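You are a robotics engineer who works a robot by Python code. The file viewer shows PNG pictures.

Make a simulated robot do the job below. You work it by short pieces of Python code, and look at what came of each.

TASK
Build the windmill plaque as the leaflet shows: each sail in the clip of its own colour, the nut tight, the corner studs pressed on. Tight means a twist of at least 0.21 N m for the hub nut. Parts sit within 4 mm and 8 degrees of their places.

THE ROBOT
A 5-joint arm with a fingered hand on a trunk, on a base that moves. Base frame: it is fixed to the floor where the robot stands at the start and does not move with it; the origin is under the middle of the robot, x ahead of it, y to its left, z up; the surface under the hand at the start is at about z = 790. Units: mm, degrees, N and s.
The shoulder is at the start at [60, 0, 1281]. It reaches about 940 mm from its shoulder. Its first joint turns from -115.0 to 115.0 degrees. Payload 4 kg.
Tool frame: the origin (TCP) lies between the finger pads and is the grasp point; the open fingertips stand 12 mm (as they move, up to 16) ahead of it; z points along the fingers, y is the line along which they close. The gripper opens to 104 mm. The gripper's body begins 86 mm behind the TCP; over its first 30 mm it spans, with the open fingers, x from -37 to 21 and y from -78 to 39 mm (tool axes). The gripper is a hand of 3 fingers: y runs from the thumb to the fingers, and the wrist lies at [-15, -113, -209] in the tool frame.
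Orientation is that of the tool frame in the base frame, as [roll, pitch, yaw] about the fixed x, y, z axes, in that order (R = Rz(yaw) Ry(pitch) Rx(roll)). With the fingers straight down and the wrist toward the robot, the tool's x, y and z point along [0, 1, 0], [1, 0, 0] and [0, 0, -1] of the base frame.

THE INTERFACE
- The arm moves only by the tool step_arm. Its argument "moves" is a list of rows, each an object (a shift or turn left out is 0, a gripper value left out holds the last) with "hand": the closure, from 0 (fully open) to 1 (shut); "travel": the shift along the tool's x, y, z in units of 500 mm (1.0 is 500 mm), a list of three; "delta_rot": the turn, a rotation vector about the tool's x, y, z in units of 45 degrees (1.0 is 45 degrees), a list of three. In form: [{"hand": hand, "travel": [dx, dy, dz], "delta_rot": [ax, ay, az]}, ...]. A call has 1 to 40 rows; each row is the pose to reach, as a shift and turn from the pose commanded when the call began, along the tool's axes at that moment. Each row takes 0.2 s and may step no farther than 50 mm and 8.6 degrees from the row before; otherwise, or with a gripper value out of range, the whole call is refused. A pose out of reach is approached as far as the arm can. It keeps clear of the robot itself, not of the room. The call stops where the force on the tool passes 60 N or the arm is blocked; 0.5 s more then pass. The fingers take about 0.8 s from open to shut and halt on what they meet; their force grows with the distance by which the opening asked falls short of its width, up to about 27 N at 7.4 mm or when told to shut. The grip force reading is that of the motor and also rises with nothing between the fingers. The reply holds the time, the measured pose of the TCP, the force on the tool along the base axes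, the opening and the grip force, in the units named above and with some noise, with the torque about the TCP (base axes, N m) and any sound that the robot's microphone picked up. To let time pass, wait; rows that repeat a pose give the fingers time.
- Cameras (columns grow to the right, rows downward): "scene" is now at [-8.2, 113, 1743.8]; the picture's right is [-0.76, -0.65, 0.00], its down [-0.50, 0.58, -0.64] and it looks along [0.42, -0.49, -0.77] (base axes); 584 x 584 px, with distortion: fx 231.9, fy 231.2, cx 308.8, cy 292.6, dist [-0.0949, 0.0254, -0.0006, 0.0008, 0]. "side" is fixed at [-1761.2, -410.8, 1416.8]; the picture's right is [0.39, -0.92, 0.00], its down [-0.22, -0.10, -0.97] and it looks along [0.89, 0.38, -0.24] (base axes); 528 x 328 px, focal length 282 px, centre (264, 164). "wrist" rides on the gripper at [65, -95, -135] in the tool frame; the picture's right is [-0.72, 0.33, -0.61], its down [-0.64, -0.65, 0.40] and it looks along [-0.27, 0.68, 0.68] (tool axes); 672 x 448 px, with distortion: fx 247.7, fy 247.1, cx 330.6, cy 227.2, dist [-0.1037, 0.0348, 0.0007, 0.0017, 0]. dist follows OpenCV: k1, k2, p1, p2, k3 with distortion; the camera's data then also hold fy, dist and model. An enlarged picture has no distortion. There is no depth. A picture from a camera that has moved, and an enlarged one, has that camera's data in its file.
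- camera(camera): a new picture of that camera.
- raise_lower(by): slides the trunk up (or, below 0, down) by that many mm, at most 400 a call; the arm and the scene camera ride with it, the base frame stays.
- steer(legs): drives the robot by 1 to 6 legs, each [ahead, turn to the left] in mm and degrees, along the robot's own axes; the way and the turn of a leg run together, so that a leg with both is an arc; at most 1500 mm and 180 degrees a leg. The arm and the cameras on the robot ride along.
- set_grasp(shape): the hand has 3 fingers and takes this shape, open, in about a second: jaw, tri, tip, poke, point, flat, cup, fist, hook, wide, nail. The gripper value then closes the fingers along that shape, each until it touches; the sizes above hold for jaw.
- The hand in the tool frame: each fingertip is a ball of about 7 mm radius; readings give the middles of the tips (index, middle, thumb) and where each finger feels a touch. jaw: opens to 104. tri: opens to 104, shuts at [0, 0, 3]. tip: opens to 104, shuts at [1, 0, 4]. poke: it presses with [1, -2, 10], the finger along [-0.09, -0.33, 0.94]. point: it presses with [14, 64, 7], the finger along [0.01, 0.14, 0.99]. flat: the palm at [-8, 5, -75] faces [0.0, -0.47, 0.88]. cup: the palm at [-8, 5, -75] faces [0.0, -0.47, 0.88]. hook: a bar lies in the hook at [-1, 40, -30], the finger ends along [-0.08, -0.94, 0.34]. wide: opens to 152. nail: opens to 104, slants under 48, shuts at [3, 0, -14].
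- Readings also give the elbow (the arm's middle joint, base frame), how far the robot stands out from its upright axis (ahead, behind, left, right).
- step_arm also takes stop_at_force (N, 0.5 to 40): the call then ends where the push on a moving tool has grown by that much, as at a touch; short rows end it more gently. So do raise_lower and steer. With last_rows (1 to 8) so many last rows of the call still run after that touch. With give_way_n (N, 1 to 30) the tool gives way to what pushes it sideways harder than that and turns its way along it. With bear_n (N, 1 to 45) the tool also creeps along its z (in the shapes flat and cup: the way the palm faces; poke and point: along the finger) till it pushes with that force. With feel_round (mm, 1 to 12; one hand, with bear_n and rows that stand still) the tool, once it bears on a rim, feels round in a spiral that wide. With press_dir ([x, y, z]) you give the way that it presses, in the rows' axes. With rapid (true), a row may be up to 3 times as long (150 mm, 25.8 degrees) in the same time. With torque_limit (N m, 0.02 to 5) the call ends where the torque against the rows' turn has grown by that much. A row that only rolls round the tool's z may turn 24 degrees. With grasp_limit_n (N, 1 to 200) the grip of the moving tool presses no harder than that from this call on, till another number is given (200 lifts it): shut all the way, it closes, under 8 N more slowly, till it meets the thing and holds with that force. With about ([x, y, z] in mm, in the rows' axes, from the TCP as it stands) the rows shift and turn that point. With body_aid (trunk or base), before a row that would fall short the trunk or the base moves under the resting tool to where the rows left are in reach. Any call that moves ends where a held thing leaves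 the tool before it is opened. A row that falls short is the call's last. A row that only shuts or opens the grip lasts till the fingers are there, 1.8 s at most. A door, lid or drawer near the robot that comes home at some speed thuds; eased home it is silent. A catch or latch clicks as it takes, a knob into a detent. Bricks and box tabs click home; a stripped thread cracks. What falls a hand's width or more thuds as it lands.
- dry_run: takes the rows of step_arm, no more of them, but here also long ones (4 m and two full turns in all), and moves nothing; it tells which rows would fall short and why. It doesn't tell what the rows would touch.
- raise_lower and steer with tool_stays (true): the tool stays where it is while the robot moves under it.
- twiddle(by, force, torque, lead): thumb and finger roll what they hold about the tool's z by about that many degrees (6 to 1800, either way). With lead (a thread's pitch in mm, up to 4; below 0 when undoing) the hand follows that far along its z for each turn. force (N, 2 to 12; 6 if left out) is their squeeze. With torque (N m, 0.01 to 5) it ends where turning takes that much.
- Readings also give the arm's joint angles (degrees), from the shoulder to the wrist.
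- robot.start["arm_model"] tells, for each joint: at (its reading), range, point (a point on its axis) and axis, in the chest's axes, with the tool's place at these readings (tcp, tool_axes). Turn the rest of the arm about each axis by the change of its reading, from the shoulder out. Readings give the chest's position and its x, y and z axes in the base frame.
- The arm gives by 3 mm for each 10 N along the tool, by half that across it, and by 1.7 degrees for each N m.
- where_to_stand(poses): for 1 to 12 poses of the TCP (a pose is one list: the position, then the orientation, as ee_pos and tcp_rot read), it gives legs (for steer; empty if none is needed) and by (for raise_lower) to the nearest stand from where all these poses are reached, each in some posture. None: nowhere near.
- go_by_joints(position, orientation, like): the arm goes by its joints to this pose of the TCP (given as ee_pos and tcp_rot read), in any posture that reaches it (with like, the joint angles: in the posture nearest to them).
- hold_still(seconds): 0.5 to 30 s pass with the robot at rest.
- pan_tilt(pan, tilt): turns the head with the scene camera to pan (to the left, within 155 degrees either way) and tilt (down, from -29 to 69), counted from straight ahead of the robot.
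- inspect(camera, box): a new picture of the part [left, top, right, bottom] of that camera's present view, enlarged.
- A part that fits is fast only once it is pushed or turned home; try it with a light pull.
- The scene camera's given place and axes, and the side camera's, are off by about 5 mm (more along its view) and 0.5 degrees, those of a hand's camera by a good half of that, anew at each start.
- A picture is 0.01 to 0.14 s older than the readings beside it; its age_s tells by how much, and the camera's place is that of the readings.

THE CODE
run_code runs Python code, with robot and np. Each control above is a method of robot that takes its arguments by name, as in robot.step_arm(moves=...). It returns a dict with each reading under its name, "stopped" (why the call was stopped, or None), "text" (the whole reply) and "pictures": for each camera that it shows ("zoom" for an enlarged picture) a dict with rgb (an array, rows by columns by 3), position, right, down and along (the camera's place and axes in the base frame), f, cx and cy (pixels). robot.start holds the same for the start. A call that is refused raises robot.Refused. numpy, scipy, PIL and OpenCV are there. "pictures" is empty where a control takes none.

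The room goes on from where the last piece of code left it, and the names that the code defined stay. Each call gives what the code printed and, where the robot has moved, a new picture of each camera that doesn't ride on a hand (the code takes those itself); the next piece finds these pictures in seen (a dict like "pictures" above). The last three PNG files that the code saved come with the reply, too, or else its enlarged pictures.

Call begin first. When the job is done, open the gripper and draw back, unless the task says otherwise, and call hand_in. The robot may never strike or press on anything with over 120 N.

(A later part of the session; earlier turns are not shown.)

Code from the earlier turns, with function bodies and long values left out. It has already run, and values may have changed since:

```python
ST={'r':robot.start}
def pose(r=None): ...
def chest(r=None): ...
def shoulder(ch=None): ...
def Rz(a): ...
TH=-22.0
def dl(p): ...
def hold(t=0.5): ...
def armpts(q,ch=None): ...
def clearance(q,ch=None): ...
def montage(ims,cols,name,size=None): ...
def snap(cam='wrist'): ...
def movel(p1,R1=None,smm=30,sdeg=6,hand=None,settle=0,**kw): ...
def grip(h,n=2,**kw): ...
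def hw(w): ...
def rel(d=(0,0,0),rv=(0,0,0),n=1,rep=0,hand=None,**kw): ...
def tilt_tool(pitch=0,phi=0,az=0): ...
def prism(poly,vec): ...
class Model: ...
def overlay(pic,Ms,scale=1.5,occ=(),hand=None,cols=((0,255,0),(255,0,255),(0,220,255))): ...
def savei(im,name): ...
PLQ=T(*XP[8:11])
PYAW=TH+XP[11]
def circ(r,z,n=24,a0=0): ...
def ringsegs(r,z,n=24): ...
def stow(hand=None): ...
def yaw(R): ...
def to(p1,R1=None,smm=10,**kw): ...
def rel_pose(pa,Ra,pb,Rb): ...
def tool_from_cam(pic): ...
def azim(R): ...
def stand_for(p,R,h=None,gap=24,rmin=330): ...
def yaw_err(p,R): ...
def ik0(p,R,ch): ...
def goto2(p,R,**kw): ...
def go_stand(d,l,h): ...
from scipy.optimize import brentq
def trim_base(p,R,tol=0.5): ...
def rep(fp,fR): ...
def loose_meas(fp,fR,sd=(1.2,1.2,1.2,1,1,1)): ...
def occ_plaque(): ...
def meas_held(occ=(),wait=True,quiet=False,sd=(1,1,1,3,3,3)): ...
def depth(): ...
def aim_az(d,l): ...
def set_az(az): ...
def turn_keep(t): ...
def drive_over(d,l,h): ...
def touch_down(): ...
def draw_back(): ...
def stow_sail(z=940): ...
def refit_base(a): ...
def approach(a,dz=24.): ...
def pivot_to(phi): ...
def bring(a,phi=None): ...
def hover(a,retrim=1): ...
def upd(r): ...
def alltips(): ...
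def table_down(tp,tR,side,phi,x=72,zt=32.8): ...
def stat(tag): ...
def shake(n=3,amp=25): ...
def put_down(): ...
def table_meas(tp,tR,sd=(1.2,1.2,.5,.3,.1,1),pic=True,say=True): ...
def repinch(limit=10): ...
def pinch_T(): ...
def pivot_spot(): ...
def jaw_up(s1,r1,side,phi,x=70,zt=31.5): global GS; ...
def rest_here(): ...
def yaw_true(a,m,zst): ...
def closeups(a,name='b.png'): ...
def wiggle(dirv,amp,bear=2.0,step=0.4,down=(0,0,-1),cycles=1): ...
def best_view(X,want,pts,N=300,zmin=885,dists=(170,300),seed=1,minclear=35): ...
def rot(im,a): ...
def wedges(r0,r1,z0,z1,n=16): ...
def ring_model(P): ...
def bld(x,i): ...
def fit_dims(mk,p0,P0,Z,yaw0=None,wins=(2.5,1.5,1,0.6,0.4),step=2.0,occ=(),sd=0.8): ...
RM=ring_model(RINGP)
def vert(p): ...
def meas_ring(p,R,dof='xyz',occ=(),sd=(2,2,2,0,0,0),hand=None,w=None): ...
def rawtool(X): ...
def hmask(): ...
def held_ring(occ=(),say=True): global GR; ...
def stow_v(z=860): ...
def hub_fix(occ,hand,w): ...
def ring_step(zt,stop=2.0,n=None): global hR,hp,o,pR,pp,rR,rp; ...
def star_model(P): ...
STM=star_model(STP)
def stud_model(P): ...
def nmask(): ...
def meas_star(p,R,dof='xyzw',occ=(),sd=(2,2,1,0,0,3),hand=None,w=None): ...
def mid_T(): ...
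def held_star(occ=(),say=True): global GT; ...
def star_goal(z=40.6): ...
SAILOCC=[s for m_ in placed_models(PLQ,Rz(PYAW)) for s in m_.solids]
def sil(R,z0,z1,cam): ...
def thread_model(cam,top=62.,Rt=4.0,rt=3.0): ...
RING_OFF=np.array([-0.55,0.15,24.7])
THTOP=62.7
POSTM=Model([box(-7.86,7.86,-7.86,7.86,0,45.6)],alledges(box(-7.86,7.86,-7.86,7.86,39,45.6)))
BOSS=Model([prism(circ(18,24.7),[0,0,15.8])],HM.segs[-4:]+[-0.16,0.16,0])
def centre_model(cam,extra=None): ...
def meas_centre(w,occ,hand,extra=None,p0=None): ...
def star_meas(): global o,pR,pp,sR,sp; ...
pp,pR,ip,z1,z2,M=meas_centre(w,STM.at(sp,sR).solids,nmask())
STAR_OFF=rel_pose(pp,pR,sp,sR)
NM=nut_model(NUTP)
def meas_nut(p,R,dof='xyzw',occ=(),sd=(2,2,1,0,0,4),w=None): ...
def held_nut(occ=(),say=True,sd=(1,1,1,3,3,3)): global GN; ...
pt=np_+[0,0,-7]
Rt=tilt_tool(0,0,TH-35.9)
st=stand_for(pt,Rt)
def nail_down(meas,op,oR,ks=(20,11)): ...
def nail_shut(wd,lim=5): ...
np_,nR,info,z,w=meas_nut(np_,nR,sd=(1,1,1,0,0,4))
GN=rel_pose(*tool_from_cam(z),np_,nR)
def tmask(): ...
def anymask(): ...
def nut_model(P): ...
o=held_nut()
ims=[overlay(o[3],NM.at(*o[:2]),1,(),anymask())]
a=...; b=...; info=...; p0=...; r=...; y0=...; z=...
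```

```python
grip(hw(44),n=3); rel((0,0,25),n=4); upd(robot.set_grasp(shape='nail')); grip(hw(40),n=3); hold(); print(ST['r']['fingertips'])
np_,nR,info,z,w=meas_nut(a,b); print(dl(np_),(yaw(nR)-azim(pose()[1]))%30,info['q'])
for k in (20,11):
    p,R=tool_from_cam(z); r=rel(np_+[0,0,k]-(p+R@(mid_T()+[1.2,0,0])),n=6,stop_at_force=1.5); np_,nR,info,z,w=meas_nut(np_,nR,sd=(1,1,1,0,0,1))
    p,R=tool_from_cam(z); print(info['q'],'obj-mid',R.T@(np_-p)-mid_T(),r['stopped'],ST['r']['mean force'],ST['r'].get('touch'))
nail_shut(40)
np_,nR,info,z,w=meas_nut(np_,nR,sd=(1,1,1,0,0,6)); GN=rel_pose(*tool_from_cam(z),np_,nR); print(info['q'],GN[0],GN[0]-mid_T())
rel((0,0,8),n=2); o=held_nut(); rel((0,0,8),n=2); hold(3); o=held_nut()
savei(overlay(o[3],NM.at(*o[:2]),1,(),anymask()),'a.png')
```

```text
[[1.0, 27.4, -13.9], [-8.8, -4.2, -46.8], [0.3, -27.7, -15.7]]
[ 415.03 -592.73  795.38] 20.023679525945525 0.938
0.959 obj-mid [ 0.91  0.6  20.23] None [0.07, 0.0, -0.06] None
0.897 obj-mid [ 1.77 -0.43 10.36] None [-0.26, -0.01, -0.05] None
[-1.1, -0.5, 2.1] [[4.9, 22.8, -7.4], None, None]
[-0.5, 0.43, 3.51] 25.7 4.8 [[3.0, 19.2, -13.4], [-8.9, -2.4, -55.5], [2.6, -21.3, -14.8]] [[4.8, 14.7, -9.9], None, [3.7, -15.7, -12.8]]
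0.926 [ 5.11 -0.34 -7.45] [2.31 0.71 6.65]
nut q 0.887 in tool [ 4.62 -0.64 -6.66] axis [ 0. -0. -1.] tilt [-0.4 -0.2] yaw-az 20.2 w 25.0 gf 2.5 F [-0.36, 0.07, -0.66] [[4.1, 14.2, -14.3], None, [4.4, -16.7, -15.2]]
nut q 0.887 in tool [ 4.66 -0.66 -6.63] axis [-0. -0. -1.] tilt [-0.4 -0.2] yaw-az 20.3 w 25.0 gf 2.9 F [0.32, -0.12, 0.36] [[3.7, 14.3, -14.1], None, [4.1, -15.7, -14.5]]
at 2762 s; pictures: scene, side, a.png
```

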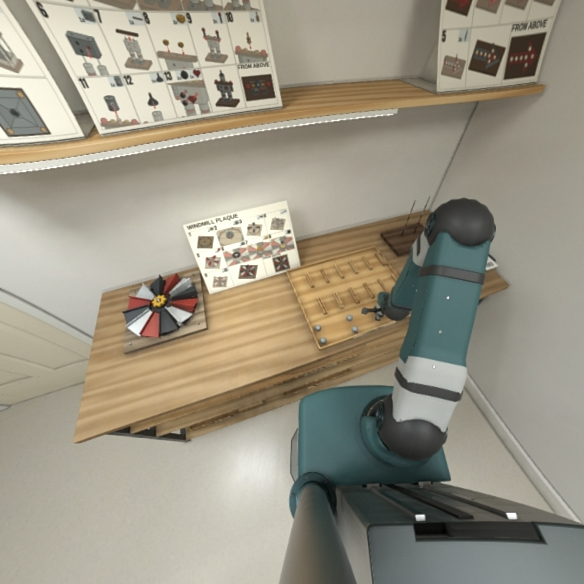

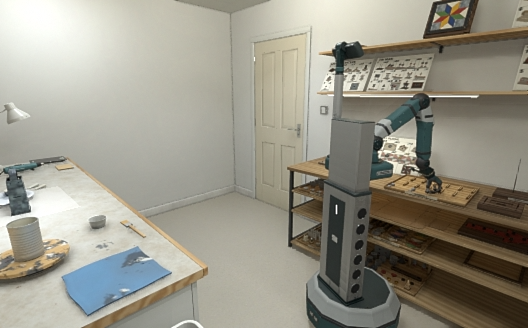

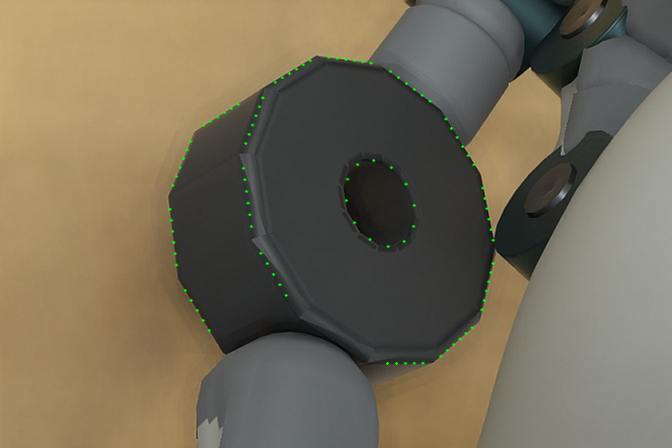

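```python
r=rel((0,0,-19),n=14,stop_at_force=1.5); o=held_nut(say=False); np_,nR=o[0],Rz(yaw(o[1]))
grip(hw(38),n=3); rel((0,0,4),n=2)
for k in range(2):
    np_,nR,info,z,w=meas_nut(np_,nR,sd=(1,1,1,0,0,3)); p,R=tool_from_cam(z); e=R.T@(np_-p); print(e)
    if abs(e[0]-2.3)<0.5 and abs(e[1]+0.5)<0.8: break
    rel(R@[e[0]-2.3,e[1]+0.5,0],n=2)
nail_shut(38,lim=6)
np_,nR,info,z,w=meas_nut(np_,nR,sd=(1,1,1,0,0,6)); GN=rel_pose(*tool_from_cam(z),np_,nR); print(info['q'],GN[0],GN[0]-mid_T())
rel((0,0,8),n=2); o=held_nut(); rel((0,0,8),n=2); hold(3); o=held_nut()
savei(overlay(o[3],NM.at(*o[:2]),1,(),anymask()),'a.png')
```

```text
[ 4.88 -0.9  -3.09]
[ 3.8  -0.55 -3.16]
[-0.4, -0.3, 1.6] [[5.8, 21.6, -6.2], None, [-1.3, -23.6, -7.3]]
[-0.07, 0.18, 2.73] 24.2 6.0 [[2.0, 19.5, -13.9], [-8.5, -3.4, -55.6], [2.2, -20.8, -14.6]] [[5.0, 13.7, -10.1], None, [3.6, -15.8, -13.6]]
0.94 [ 5.74 -0.43 -6.97] [3.04 0.22 7.48]
nut q 0.9 in tool [ 5.58 -0.64 -6.81] axis [-0.01  0.03 -1.  ] tilt [ 0.2 -2.1] yaw-az 20.1 w 24.0 gf 3.1 F [0.37, -0.04, -0.21] [[3.5, 13.8, -13.0], None, [4.9, -15.2, -13.9]]
nut q 0.886 in tool [ 5.59 -0.64 -6.82] axis [-0.    0.03 -1.  ] tilt [ 0.3 -2. ] yaw-az 20.0 w 24.0 gf 3.3 F [0.0, -0.03, -0.01] [[4.9, 14.1, -12.9], None, [5.3, -16.4, -14.0]]
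at 2779 s; pictures: scene, side, a.png
```

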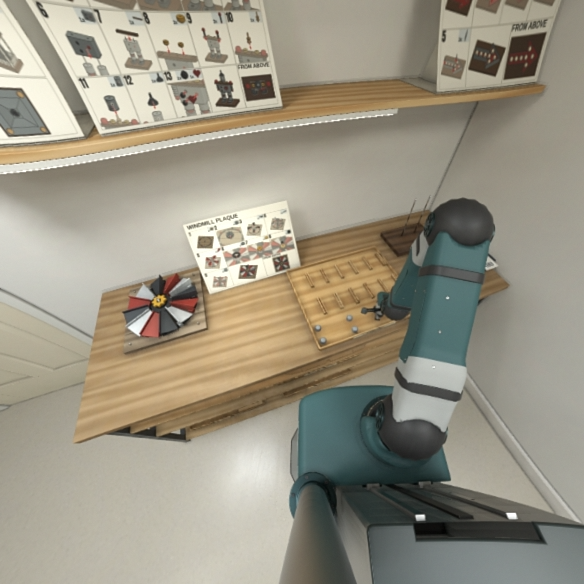

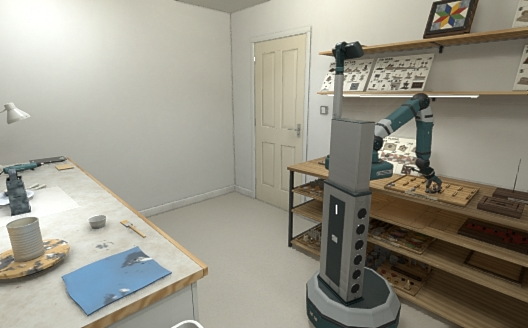

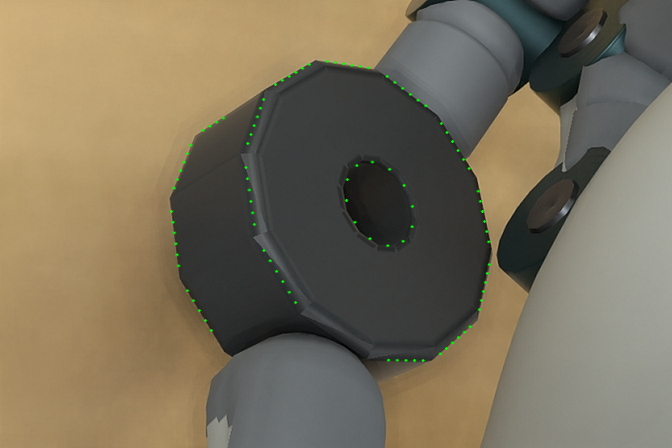

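```python
r=rel((0,0,-19),n=14,stop_at_force=1.5); o=held_nut(say=False); np_,nR=o[0],Rz(yaw(o[1]))
grip(hw(40),n=3); rel((0,0,5),n=2)
for k in range(4):
    np_,nR,info,z,w=meas_nut(np_,nR,sd=(1,1,1,0,0,3)); p,R=tool_from_cam(z); e=R.T@(np_-p); print(e,mid_T())
    if abs(e[0]-0.6)<0.5 and abs(e[1]+0.3)<0.9: break
    rel(R@[e[0]-0.6,e[1]+0.3,0],n=2)
nail_shut(40,lim=6)
np_,nR,info,z,w=meas_nut(np_,nR,sd=(1,1,1,0,0,6)); GN=rel_pose(*tool_from_cam(z),np_,nR); print(info['q'],GN[0],GN[0]-mid_T())
rel((0,0,8),n=2); o=held_nut(); rel((0,0,8),n=2); hold(3); o=held_nut()
savei(overlay(o[3],NM.at(*o[:2]),1,(),anymask()),'a.png')
```

```text
[ 5.52 -0.61 -1.39] [  1.05  -0.55 -14.7 ]
[ 1.36  0.49 -1.66] [  1.05  -0.55 -14.7 ]
[ 0.16 -0.24 -1.75] [  1.05  -0.55 -14.7 ]
[-0.4, 0.4, 0.3] None
[0.31, 0.31, 0.34] 25.9 2.9 [[1.7, 19.1, -13.8], [-8.7, -4.0, -54.5], [2.1, -22.3, -15.4]] [[3.9, 13.1, -14.2], None, [-0.3, -16.3, -12.0]]
0.925 [ 0.84 -1.18 -1.67] [-1.06  0.42 12.93]
nut q 0.909 in tool [ 0.91 -1.2  -1.68] axis [ 0.01 -0.   -1.  ] tilt [-0.4 -0.3] yaw-az 21.7 w 25.9 gf 3.5 F [0.09, -0.22, -0.06] [[2.6, 13.7, -14.1], None, [-0.2, -16.3, -12.5]]
nut q 0.909 in tool [ 0.94 -1.24 -1.72] axis [ 0.01 -0.   -1.  ] tilt [-0.4 -0.4] yaw-az 21.8 w 25.9 gf 3.5 F [0.03, -0.23, -0.19] [[2.6, 13.6, -14.0], None, [0.1, -16.3, -12.2]]
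at 2800 s; pictures: scene, side, a.png
```

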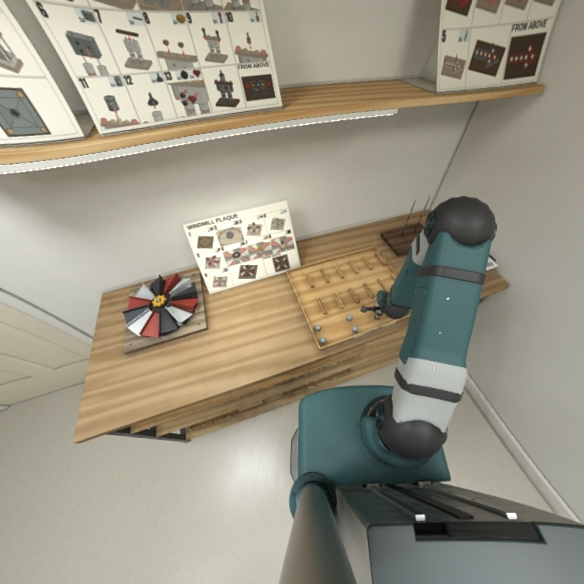

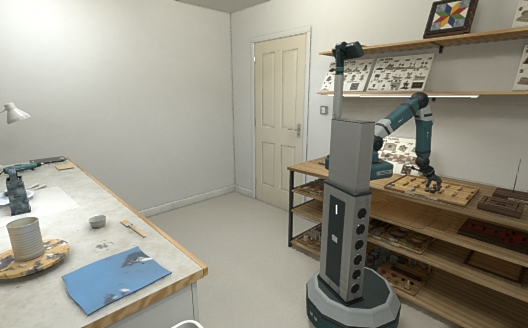

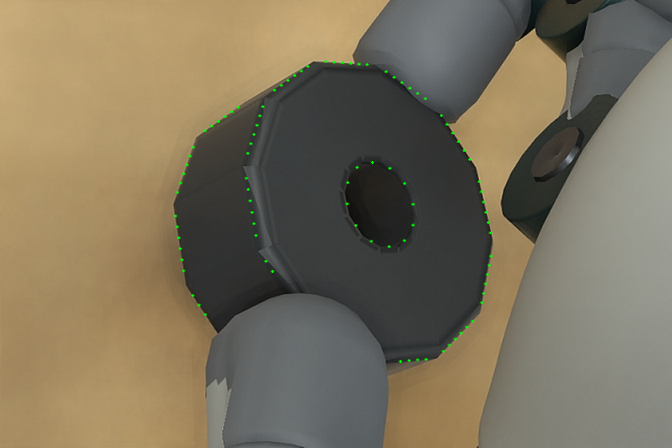

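```python
r=rel((0,0,-19),n=14,stop_at_force=1.5); o=held_nut(say=False); np_,nR=o[0],Rz(yaw(o[1]))
grip(hw(40),n=3)
def nail_touch_shut(lim=6):
    r=rel((0,0,-9),n=12,stop_at_force=1.5); hold(); print(r['stopped'] is not None,ST['r']['mean force'],ST['r'].get('touch'))
    r=upd(robot.step_arm(moves=[{'hand':1.0}]*3,bear_n=2,grasp_limit_n=lim)); hold(); r=ST['r']; print(r['mean force'],r['width'],r['gripper_force'],r['fingertips'],r.get('touch'))
np_,nR,info,z,w=meas_nut(np_,nR,sd=(1,1,1,0,0,3)); p,R=tool_from_cam(z); print(R.T@(np_-p))
nail_touch_shut()
np_,nR,info,z,w=meas_nut(np_,nR,sd=(1,1,1,0,0,6)); GN=rel_pose(*tool_from_cam(z),np_,nR); print(info['q'],GN[0],GN[0]-mid_T())
rel((0,0,8),n=2); o=held_nut(); rel((0,0,8),n=2); hold(3); o=held_nut()
savei(overlay(o[3],NM.at(*o[:2]),1,(),anymask()),'a.png')
```

```text
[ 1.55 -1.88 -2.26]
True [0.24, 0.15, 0.43] [[4.9, 24.7, -5.7], None, None]
[-0.28, -0.02, 2.65] 23.7 6.1 [[3.5, 19.2, -13.8], [-8.9, -3.3, -58.5], [1.5, -21.3, -15.0]] [[3.9, 13.3, -12.1], None, [-0.2, -15.0, -11.0]]
0.939 [ 2.16 -0.81 -6.63] [-0.34  0.24  7.77]
nut q 0.909 in tool [ 2.14 -0.76 -6.27] axis [-0.   -0.01 -1.  ] tilt [-0.9 -0.2] yaw-az 28.0 w 23.5 gf 6.2 F [-0.09, 0.02, -0.4] [[2.9, 13.5, -13.0], None, [0.8, -15.3, -13.7]]
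nut q 0.939 in tool [ 2.12 -0.77 -6.2 ] axis [ 0.   -0.01 -1.  ] tilt [-0.8 -0.1] yaw-az 27.7 w 23.5 gf 5.4 F [-0.2, 0.1, 0.29] [[2.5, 14.1, -12.6], None, [1.0, -15.4, -14.0]]
at 2818 s; pictures: scene, side, a.png
```

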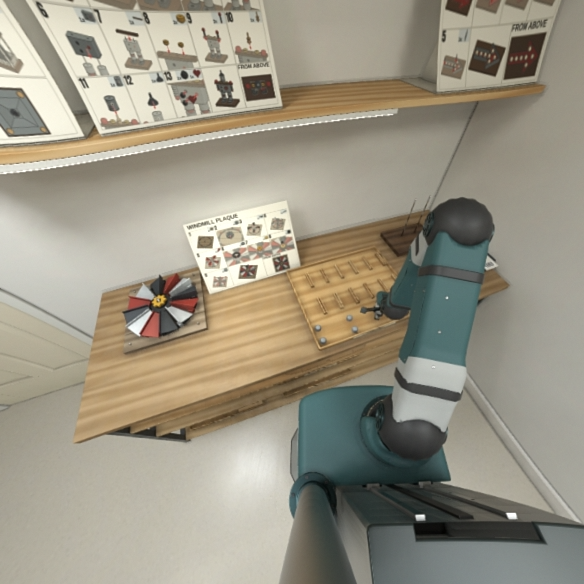

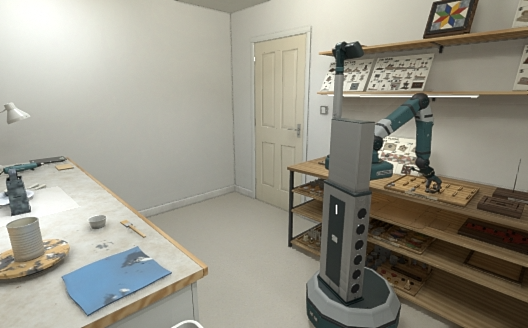

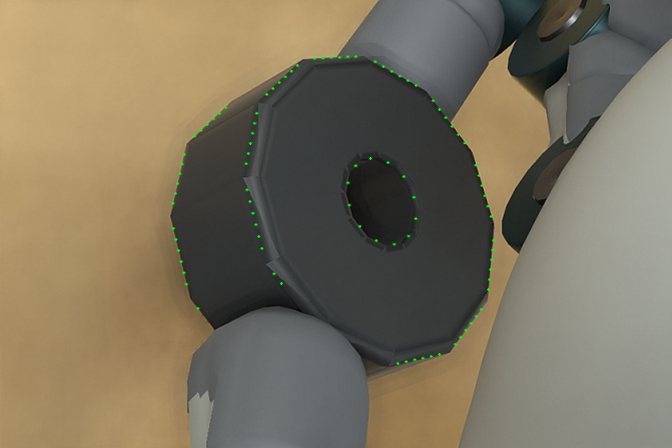

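```python
stow_v(832); o=held_nut()
drive_over(7,190,2); o=held_nut()
savei(overlay(o[3],NM.at(*o[:2]),0.7,(),anymask()),'a.png')
```

```text
nut q 0.91 in tool [ 2.41 -0.38 -5.98] axis [-0.    0.02 -1.  ] tilt [ 0.8 -0.7] yaw-az 26.1 w 23.0 gf 6.2 F [0.34, -0.02, -0.38] [[3.1, 14.0, -12.5], None, [2.3, -15.8, -11.8]]
base [  6.4 187.2   2. ]
nut q 0.94 in tool [ 2.34 -0.51 -6.16] axis [-0.01 -0.02 -1.  ] tilt [-1.6 -0.5] yaw-az 29.7 w 22.5 gf 5.8 F [0.03, 0.03, -0.55] [[1.8, 14.2, -11.5], None, [0.0, -14.5, -11.5]]
at 2852 s; pictures: scene, side, a.png
```

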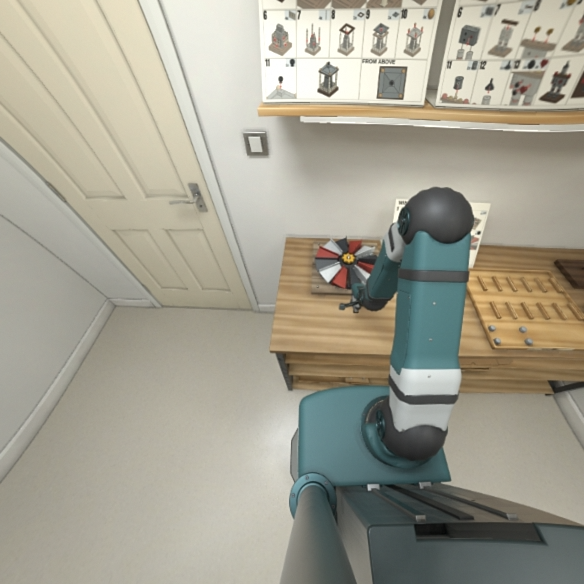

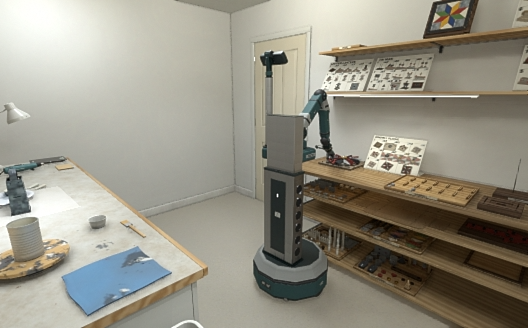

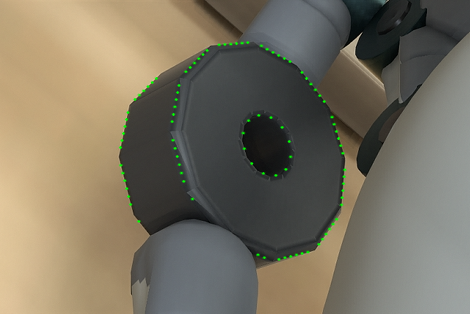

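```python
STAR_IN=STM.at(STAR_OFF[0],np.eye(3))
def centre_model(cam,extra=None):
    M=Model(RM.solids,RM.segs[:72]).at(RING_OFF,np.eye(3))+Model(POSTM.solids+BOSS.solids,POSTM.segs[:1])+thread_model(cam,THTOP,4,3.1)+STAR_IN
    return M if extra is None else M+extra
def nut_meas(say=True):
    global o,np_,nR,pp,pR
    o=held_nut(say=False); np_,nR=o[:2]; occ=NM.at(np_,nR).solids
    pp,pR,ip,z1,z2,M=meas_centre(o[4],occ,nmask())
    print('nut-post',pR.T@(np_-pp),'tilt',np.degrees(pR.T@nR[:,2])[:2].round(1),'q',o[2]['q'],ip['inl'],ip['N'],'F',ST['r']['mean force'],'w',ST['r']['width'],'in tool',GN[0])
    montage([overlay(z2,[NM.at(np_,nR),M.at(pp,pR)],1,SAILOCC,tmask()),overlay(o[3],NM.at(np_,nR),1,(),tmask())],2,'a.png')
p=pose()[0]; movel([p[0],p[1],PLQ[2]+76],smm=12)
t=PLQ+[0,0,72]; R=vert(t); t=t-R@np.r_[GN[0][:2],0]; movel(t,vert(t),smm=18); nut_meas()
for k in range(4):
    d=pp+[0,0,65.0]-np_
    if np.linalg.norm(d[:2])<0.45 and abs(d[2])<1: break
    rel(d,n=max(2,int(abs(d[2])/2.5)),stop_at_force=1.5); nut_meas()
```

```text
nut-post [ 0.18  1.47 78.21] tilt [ 0.2 -2.1] q 0.938 538 628 F [-0.21, 0.13, 0.21] w 22.5 in tool [ 3.35 -0.25 -6.13]
nut-post [-0.13 -0.41 63.6 ] tilt [ 0.2 -2. ] q 0.875 417 523 F [-0.02, 0.1, 0.33] w 22.5 in tool [ 3.34 -0.27 -6.13]
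nut-post [ 0.57  0.23 65.37] tilt [ 0.2 -2. ] q 0.891 413 513 F [0.06, 0.03, -0.51] w 22.5 in tool [ 3.33 -0.21 -6.08]
nut-post [ 0.61  0.24 65.32] tilt [ 0.2 -2.1] q 0.875 416 514 F [-0.18, 0.17, 0.02] w 22.5 in tool [ 3.33 -0.19 -6.06]
nut-post [-0.33  0.29 65.16] tilt [ 0.2 -2. ] q 0.891 427 523 F [-0.11, 0.39, -0.25] w 22.5 in tool [ 3.31 -0.18 -6.05]
at 2863 s; pictures: scene, side, a.png
```

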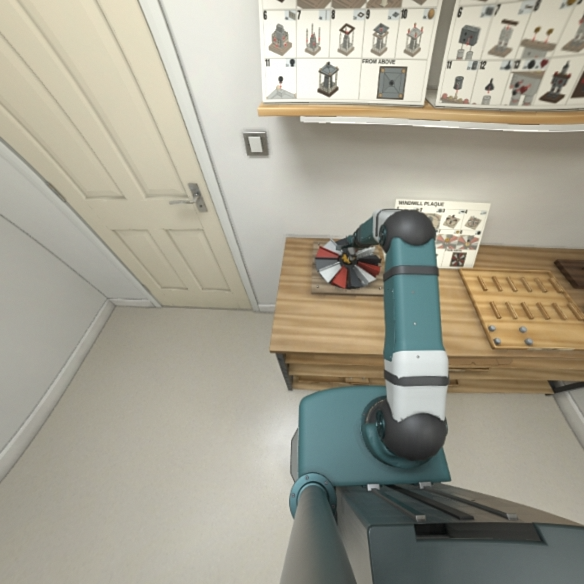

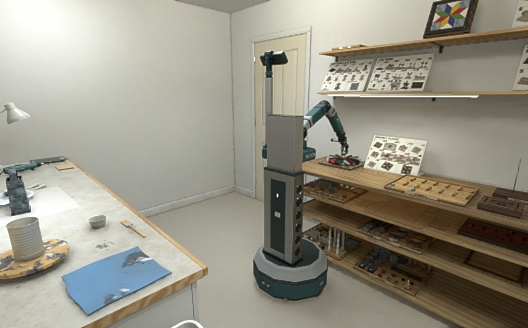

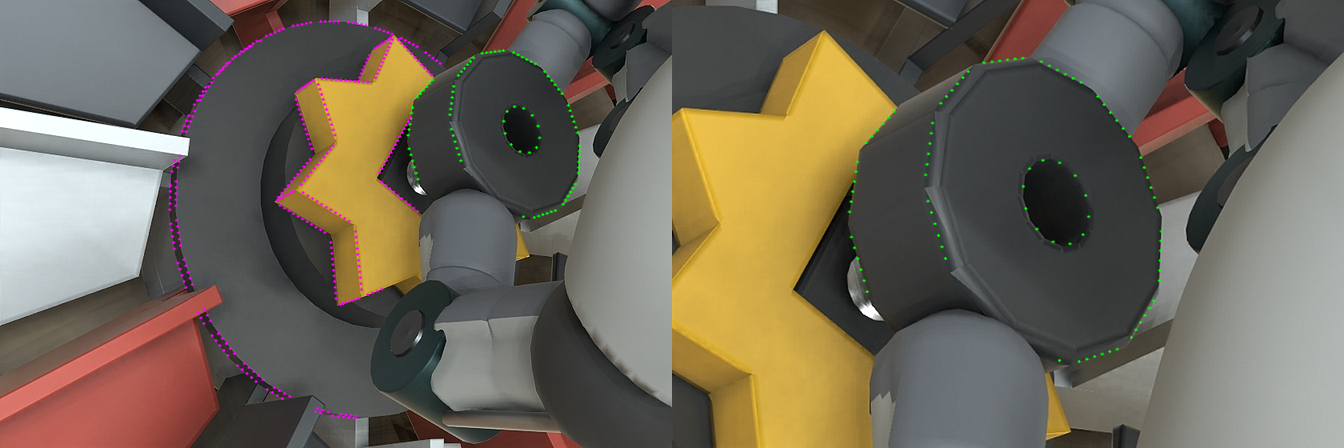

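```python
r=rel((0,0,-10),n=16,stop_at_force=2.0); print(r['stopped']); nut_meas(); print(ST['r'].get('touch'))
```

```text
stopped in row 10: the force on the tool changed by as much as was asked; the commanded pose now lies on the row's line, as far along as the tool got
nut-post [-0.73 -0.28 60.61] tilt [ 0.8 -1.9] q 0.881 406 500 F [0.25, -0.21, 0.06] w 22.5 in tool [ 3.39 -0.08 -6.3 ]
[[0.4, 13.6, -11.9], None, [0.2, -14.0, -11.5]]
at 2866 s; pictures: scene, side, a.png
```

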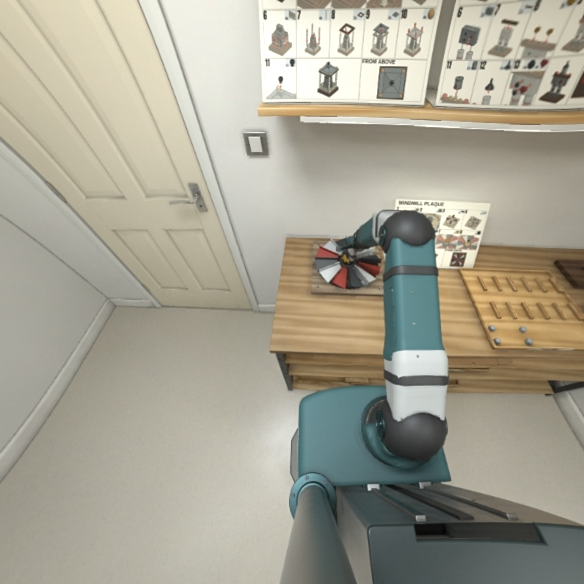

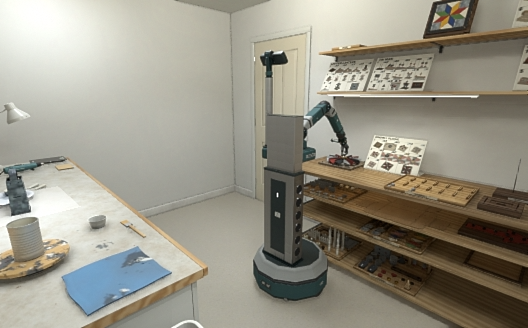

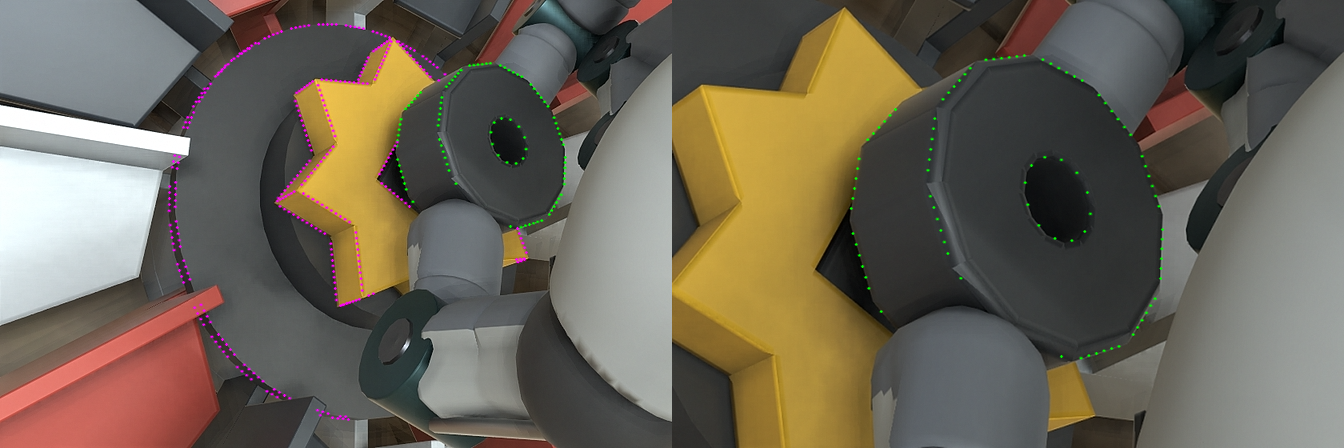

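```python
p0=pose()[0]; r=rel(pR@[0.7,0.3,-0.6],n=4,rep=4,bear_n=2); print(r['stopped'],pR.T@(pose()[0]-p0),r['contact_force']); nut_meas(); print(ST['r'].get('touch'))
```

```text
None [-0.35  1.37 -5.  ] [1.0, 0.4, 1.5]
nut-post [-0.24 -0.07 54.44] tilt [0.3 0.5] q 0.908 351 447 F [0.55, -0.27, 2.38] w 22.7 in tool [ 2.99 -0.39 -6.33]
[[-0.5, 14.3, -10.8], None, [0.6, -15.4, -11.7]]
at 2869 s; pictures: scene, side, a.png
```

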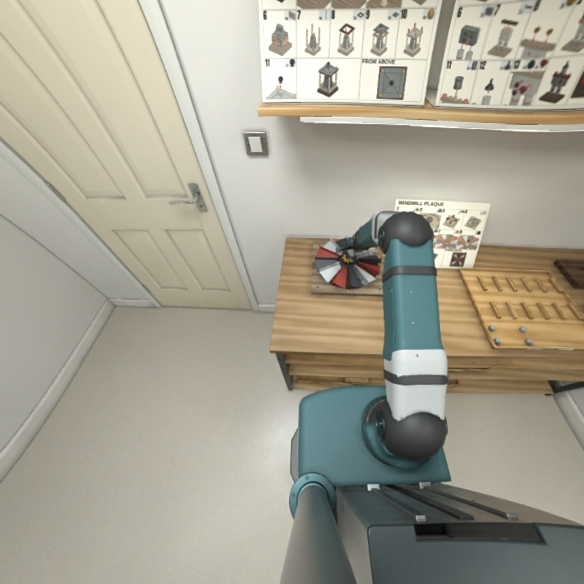

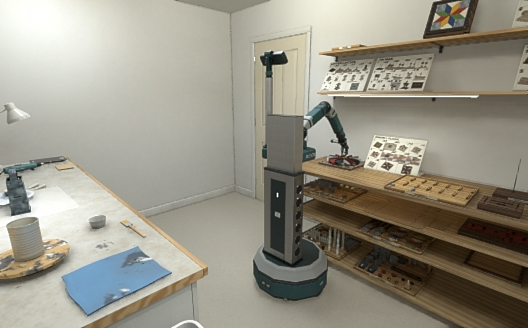

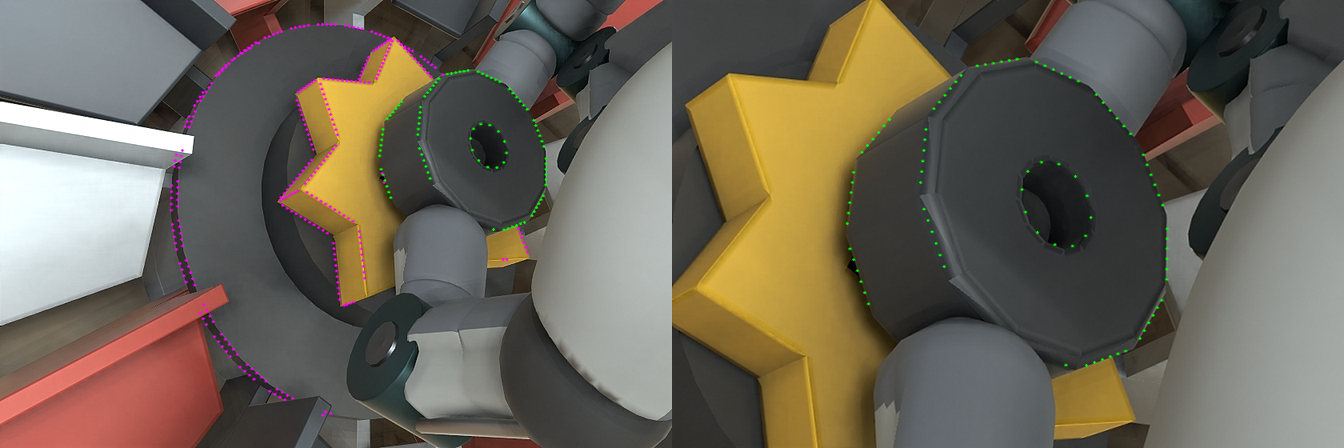

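```python
r=upd(robot.twiddle(by=360,force=5,lead=1.25,torque=0.1)); print(r['text'])
def nut_free(zg=None,say=True):
    global np_,nR,pp,pR
    hold(); w=snap(); zg=zg or (np_-pp)[2]
    pp,pR,ip,z1,z2,M=meas_centre(w,NM.at(PLQ+[0,0,zg],nR).solids,nmask())
    best=None
    for y in (0,10,20):
        c=meas_nut(pp+[0,0,zg],Rz(yaw(nR)+y),dof='xyzw',sd=(.3,.3,1,0,0,4),w=w)
        if best is None or c[2]['q']>best[2]['q']: best=c
        if c[2]['q']>0.86: break
    np_,nR,info,z,w=best; p,R=tool_from_cam(w)
    if say: print('nut-post',pR.T@(np_-pp),'yaw',round((yaw(nR)-PYAW)%30,1),'q',info['q'],ip['inl'],ip['N'],'in tool',R.T@(np_-p),'F',ST['r']['mean force'])
    montage([overlay(z2,[NM.at(np_,nR),M.at(pp,pR)],1,SAILOCC,tmask()),overlay(z,NM.at(np_,nR),1,(),tmask())],2,'a.png')
nut_free()
```

```text
time_s: 2894.9
ee_pos: [771.9, -84.7, 855.2]
tcp_rot: [-179.9, 0.0, 68.4]
contact_force: [0.1, 0.3, -0.7]
ft_torque: [0.05, 0.03, -0.04]
width: 30.2
gripper_force: 0.1
shape: nail
fingertips: [[6.3, 23.6, -13.2], [-9.5, -3.4, -50.0], [-2.8, -22.6, -14.9]]
joint angles: [1.5, 55.7, 0.0, 82.2, 0.0, 5.2, 0.0]
elbow: [413.7, 37.1, 1301.4]
trunk travel left (down, up): [-656.0, 334.0]
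robot x, y, heading: [76.0, 165.7, -19.9]
stands out: [804.0, 286.0, 326.0, 326.0]
chest position: [76.8, 171.1, 1142.6]
chest axes: [[0.9396, -0.3421, 0.0], [0.3421, 0.9396, -0.0001], [0.0001, 0.0, 1.0]]
head pan, tilt: [0.0, 55.0]
fingers rolled: 358.0
strokes: 13
nut-post [-0.25  0.01 52.89] yaw 22.6 q 0.868 365 460 in tool [ 2.88  0.03 -6.62] F [-0.19, -0.61, -0.02]
at 2895 s; pictures: scene, side, a.png
```

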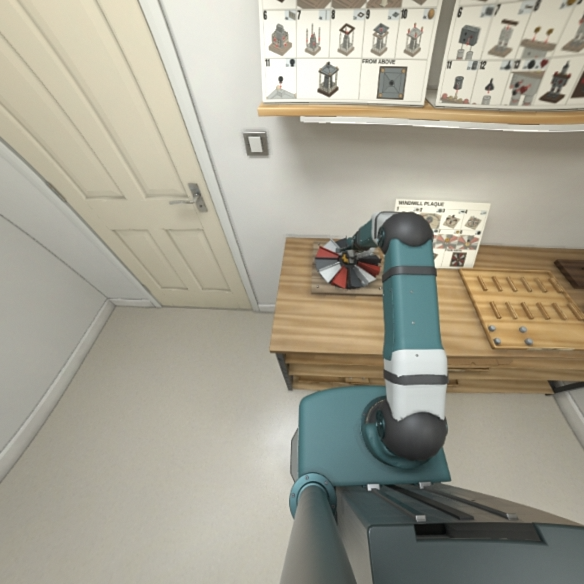

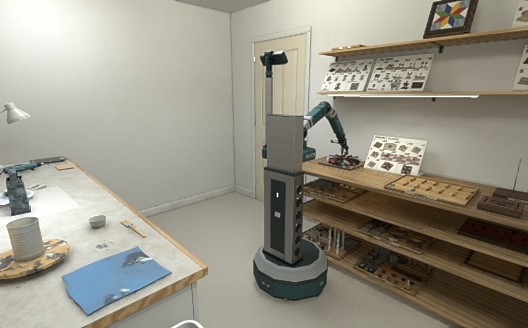

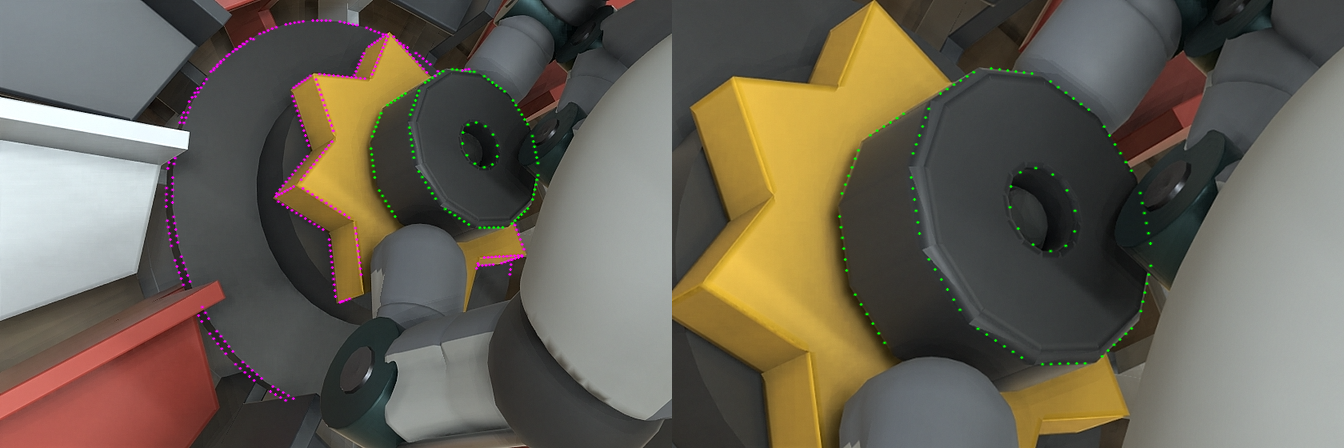

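```python
rel((0,0,2.3),n=2); nut_free()
def tw(**kw):
    r=upd(robot.twiddle(**kw)); print({k:r[k] for k in r if k not in ('text','pictures','ee_pos','tcp_rot','shape','joint angles','elbow','trunk travel left (down, up)','robot x, y, heading','stands out','chest position','chest axes','head pan, tilt')}); return r
r=tw(by=600,force=5,lead=1.25,torque=0.1); nut_free(zg=50.5)
```

```text
nut-post [-0.2  -0.04 52.68] yaw 22.9 q 0.893 381 461 in tool [ 2.76 -0.01 -4.63] F [0.21, 0.21, -0.1]
{'stopped': None, 'time_s': 2938.3, 'contact_force': [-0.4, -0.4, -0.2], 'mean force': [1.17, -0.59, 0.18], 'ft_torque': [-0.04, 0.03, 0.01], 'width': 30.2, 'gripper_force': 0.1, 'fingertips': [[8.8, 22.7, -13.2], [-9.0, -2.6, -49.6], [-5.1, -22.1, -15.1]], 'fingers rolled': 598.0, 'strokes': 20}
nut-post [-0.77  0.35 50.64] yaw 2.5 q 0.893 383 466 in tool [ 3.49 -0.69 -3.82] F [-0.13, 0.12, -0.07]
at 2939 s; pictures: scene, side, a.png
```

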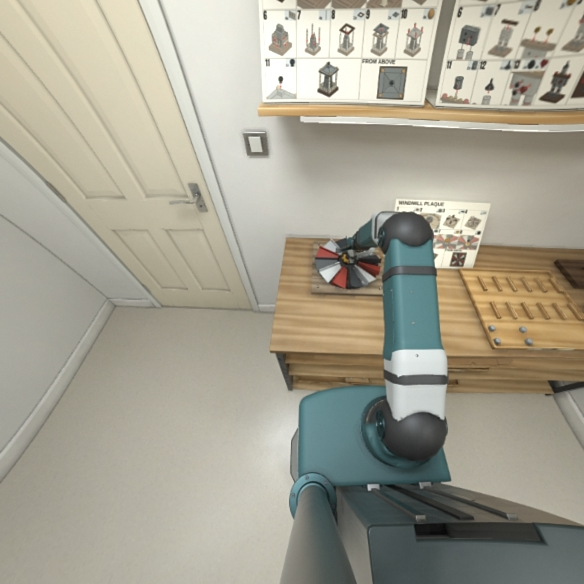

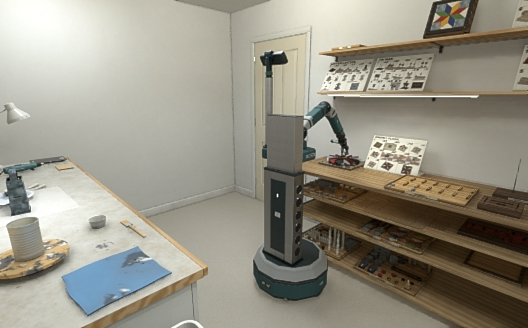

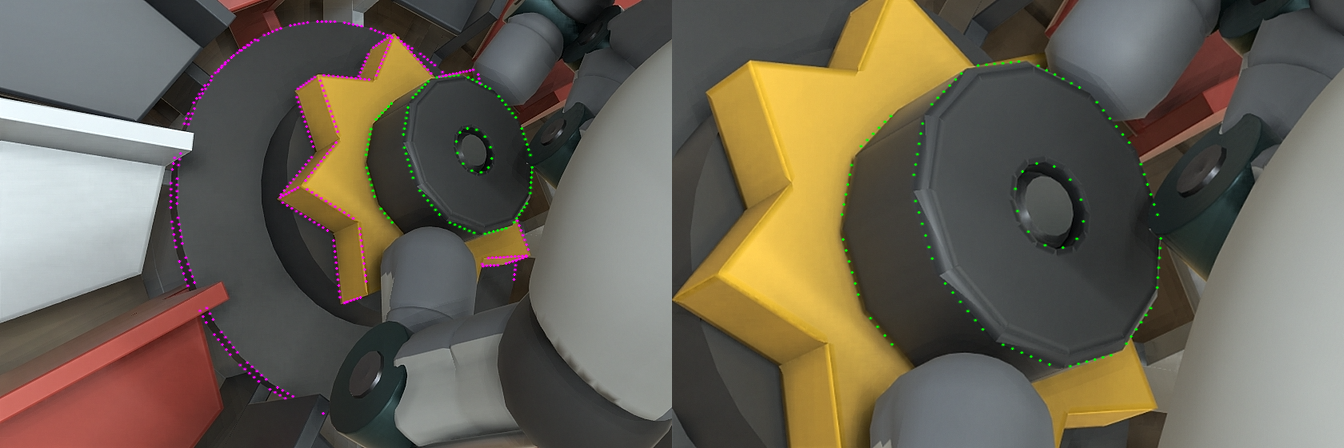

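```python
rel((0,0,-1.2),n=2); r=tw(by=540,force=6,lead=1.25,torque=0.1); nut_free(zg=49.5)
```

```text
{'stopped': 'the wrist has no room to roll', 'time_s': 2960.3, 'contact_force': [-0.4, 0.9, 0.8], 'mean force': [0.74, -0.73, 0.45], 'ft_torque': [0.0, 0.01, 0.01], 'width': 25.0, 'gripper_force': 8.3, 'fingertips': [[1.8, 19.2, -13.9], [-9.4, -2.8, -57.8], [2.9, -20.2, -15.5]], 'touch': [[2.8, 15.8, -12.5], None, [4.1, -15.8, -13.4]], 'fingers rolled': 178.0, 'strokes': 6}
nut-post [-0.82  0.28 50.51] yaw 29.3 q 0.894 295 438 in tool [ 3.97 -1.67 -3.29] F [1.04, 0.85, 0.23]
at 2961 s; pictures: scene, side, a.png
```

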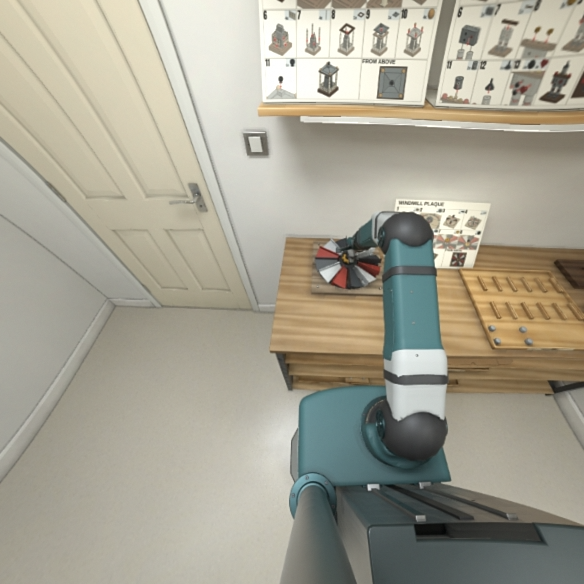

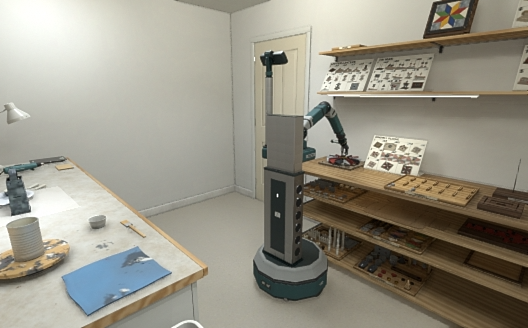

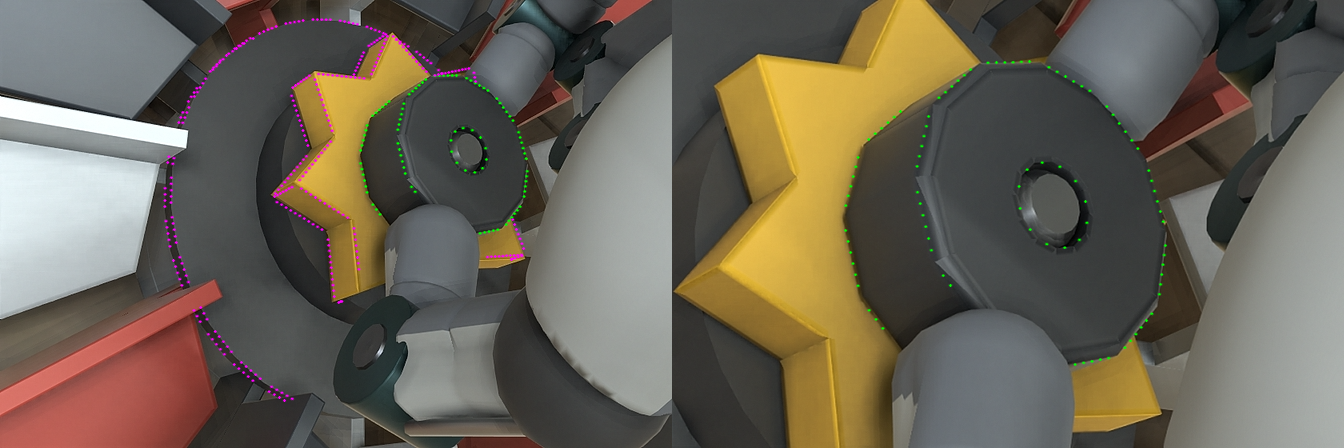

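```python
grip(hw(36),n=3); nut_free(zg=49.8); print(ST['r']['fingertips'])
def torq(n=8):
    L=[]
    for k in range(n): r=hold(0.5); L.append(r['ft_torque']+r['mean force'])
    L=np.array(L); return L.mean(0),L.std(0)
m0,s0=torq(12); print('tare',m0.round(3).tolist(),s0.round(3).tolist())
CN=np.array([2.5,-0.5,-14.3])
def lean_pose(C,dpsi,c=CN):
    az0=np.degrees(np.arctan2(*(C-shoulder())[1::-1]))
    mk=lambda ph:tilt_tool(0,ph,az0+dpsi)
    ph=brentq(lambda ph:yaw_err(C-mk(ph)@c,mk(ph)),-50,50); R=mk(ph); return C-R@c,R,ph
C=PLQ+[0,0,58.3]
for dp in (30,20,10,0,-10,-20,-30):
    p,R,ph=lean_pose(C,dp); q,ep,er=ik0(p,R,chest()); P,rad=armpts(q); print(dp,round(ph,1),q.round(),round(ep,2),round(er,2),round(clearance(q)))
print(pose()[1].round(3),tilt_tool(0,0,azim(pose()[1])).round(3))
```

```text
nut-post [-0.56  0.18 50.15] yaw 29.2 q 0.895 334 482 in tool [ 3.94 -1.15 -3.11] F [0.2, -0.08, 0.01]
[[1.8, 26.4, -13.9], [-9.3, -3.6, -48.7], [1.2, -26.4, -14.7]]
tare [0.002, 0.008, 0.0, 0.081, 0.056, -0.012] [0.02, 0.016, 0.012, 0.163, 0.261, 0.127]
30 -25.5 [ -0.  55.  87.  -6. -38.] 0.0 0.0 54
20 -16.2 [  0.  55.  84.   1. -26.] 0.0 0.0 53
10 -8.3 [  1.  56.  82.   4. -14.] 0.0 0.0 52
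0 -1.1 [ 1. 56. 82.  5. -2.] 0.0 0.0 51
-10 6.2 [ 2. 56. 83.  4. 10.] 0.0 0.0 51
-20 14.0 [ 2. 55. 86. -0. 22.] 0.0 0.0 51
-30 23.1 [ 2. 55. 89. -7. 35.] 0.0 0.0 52
[[ 0.37  0.93 -0.  ]
 [ 0.93 -0.37  0.  ]
 [ 0.   -0.   -1.  ]] [[ 0.37  0.93  0.  ]
 [ 0.93 -0.37  0.  ]
 [ 0.    0.   -1.  ]]
at 2969 s; pictures: scene, side, a.png
```

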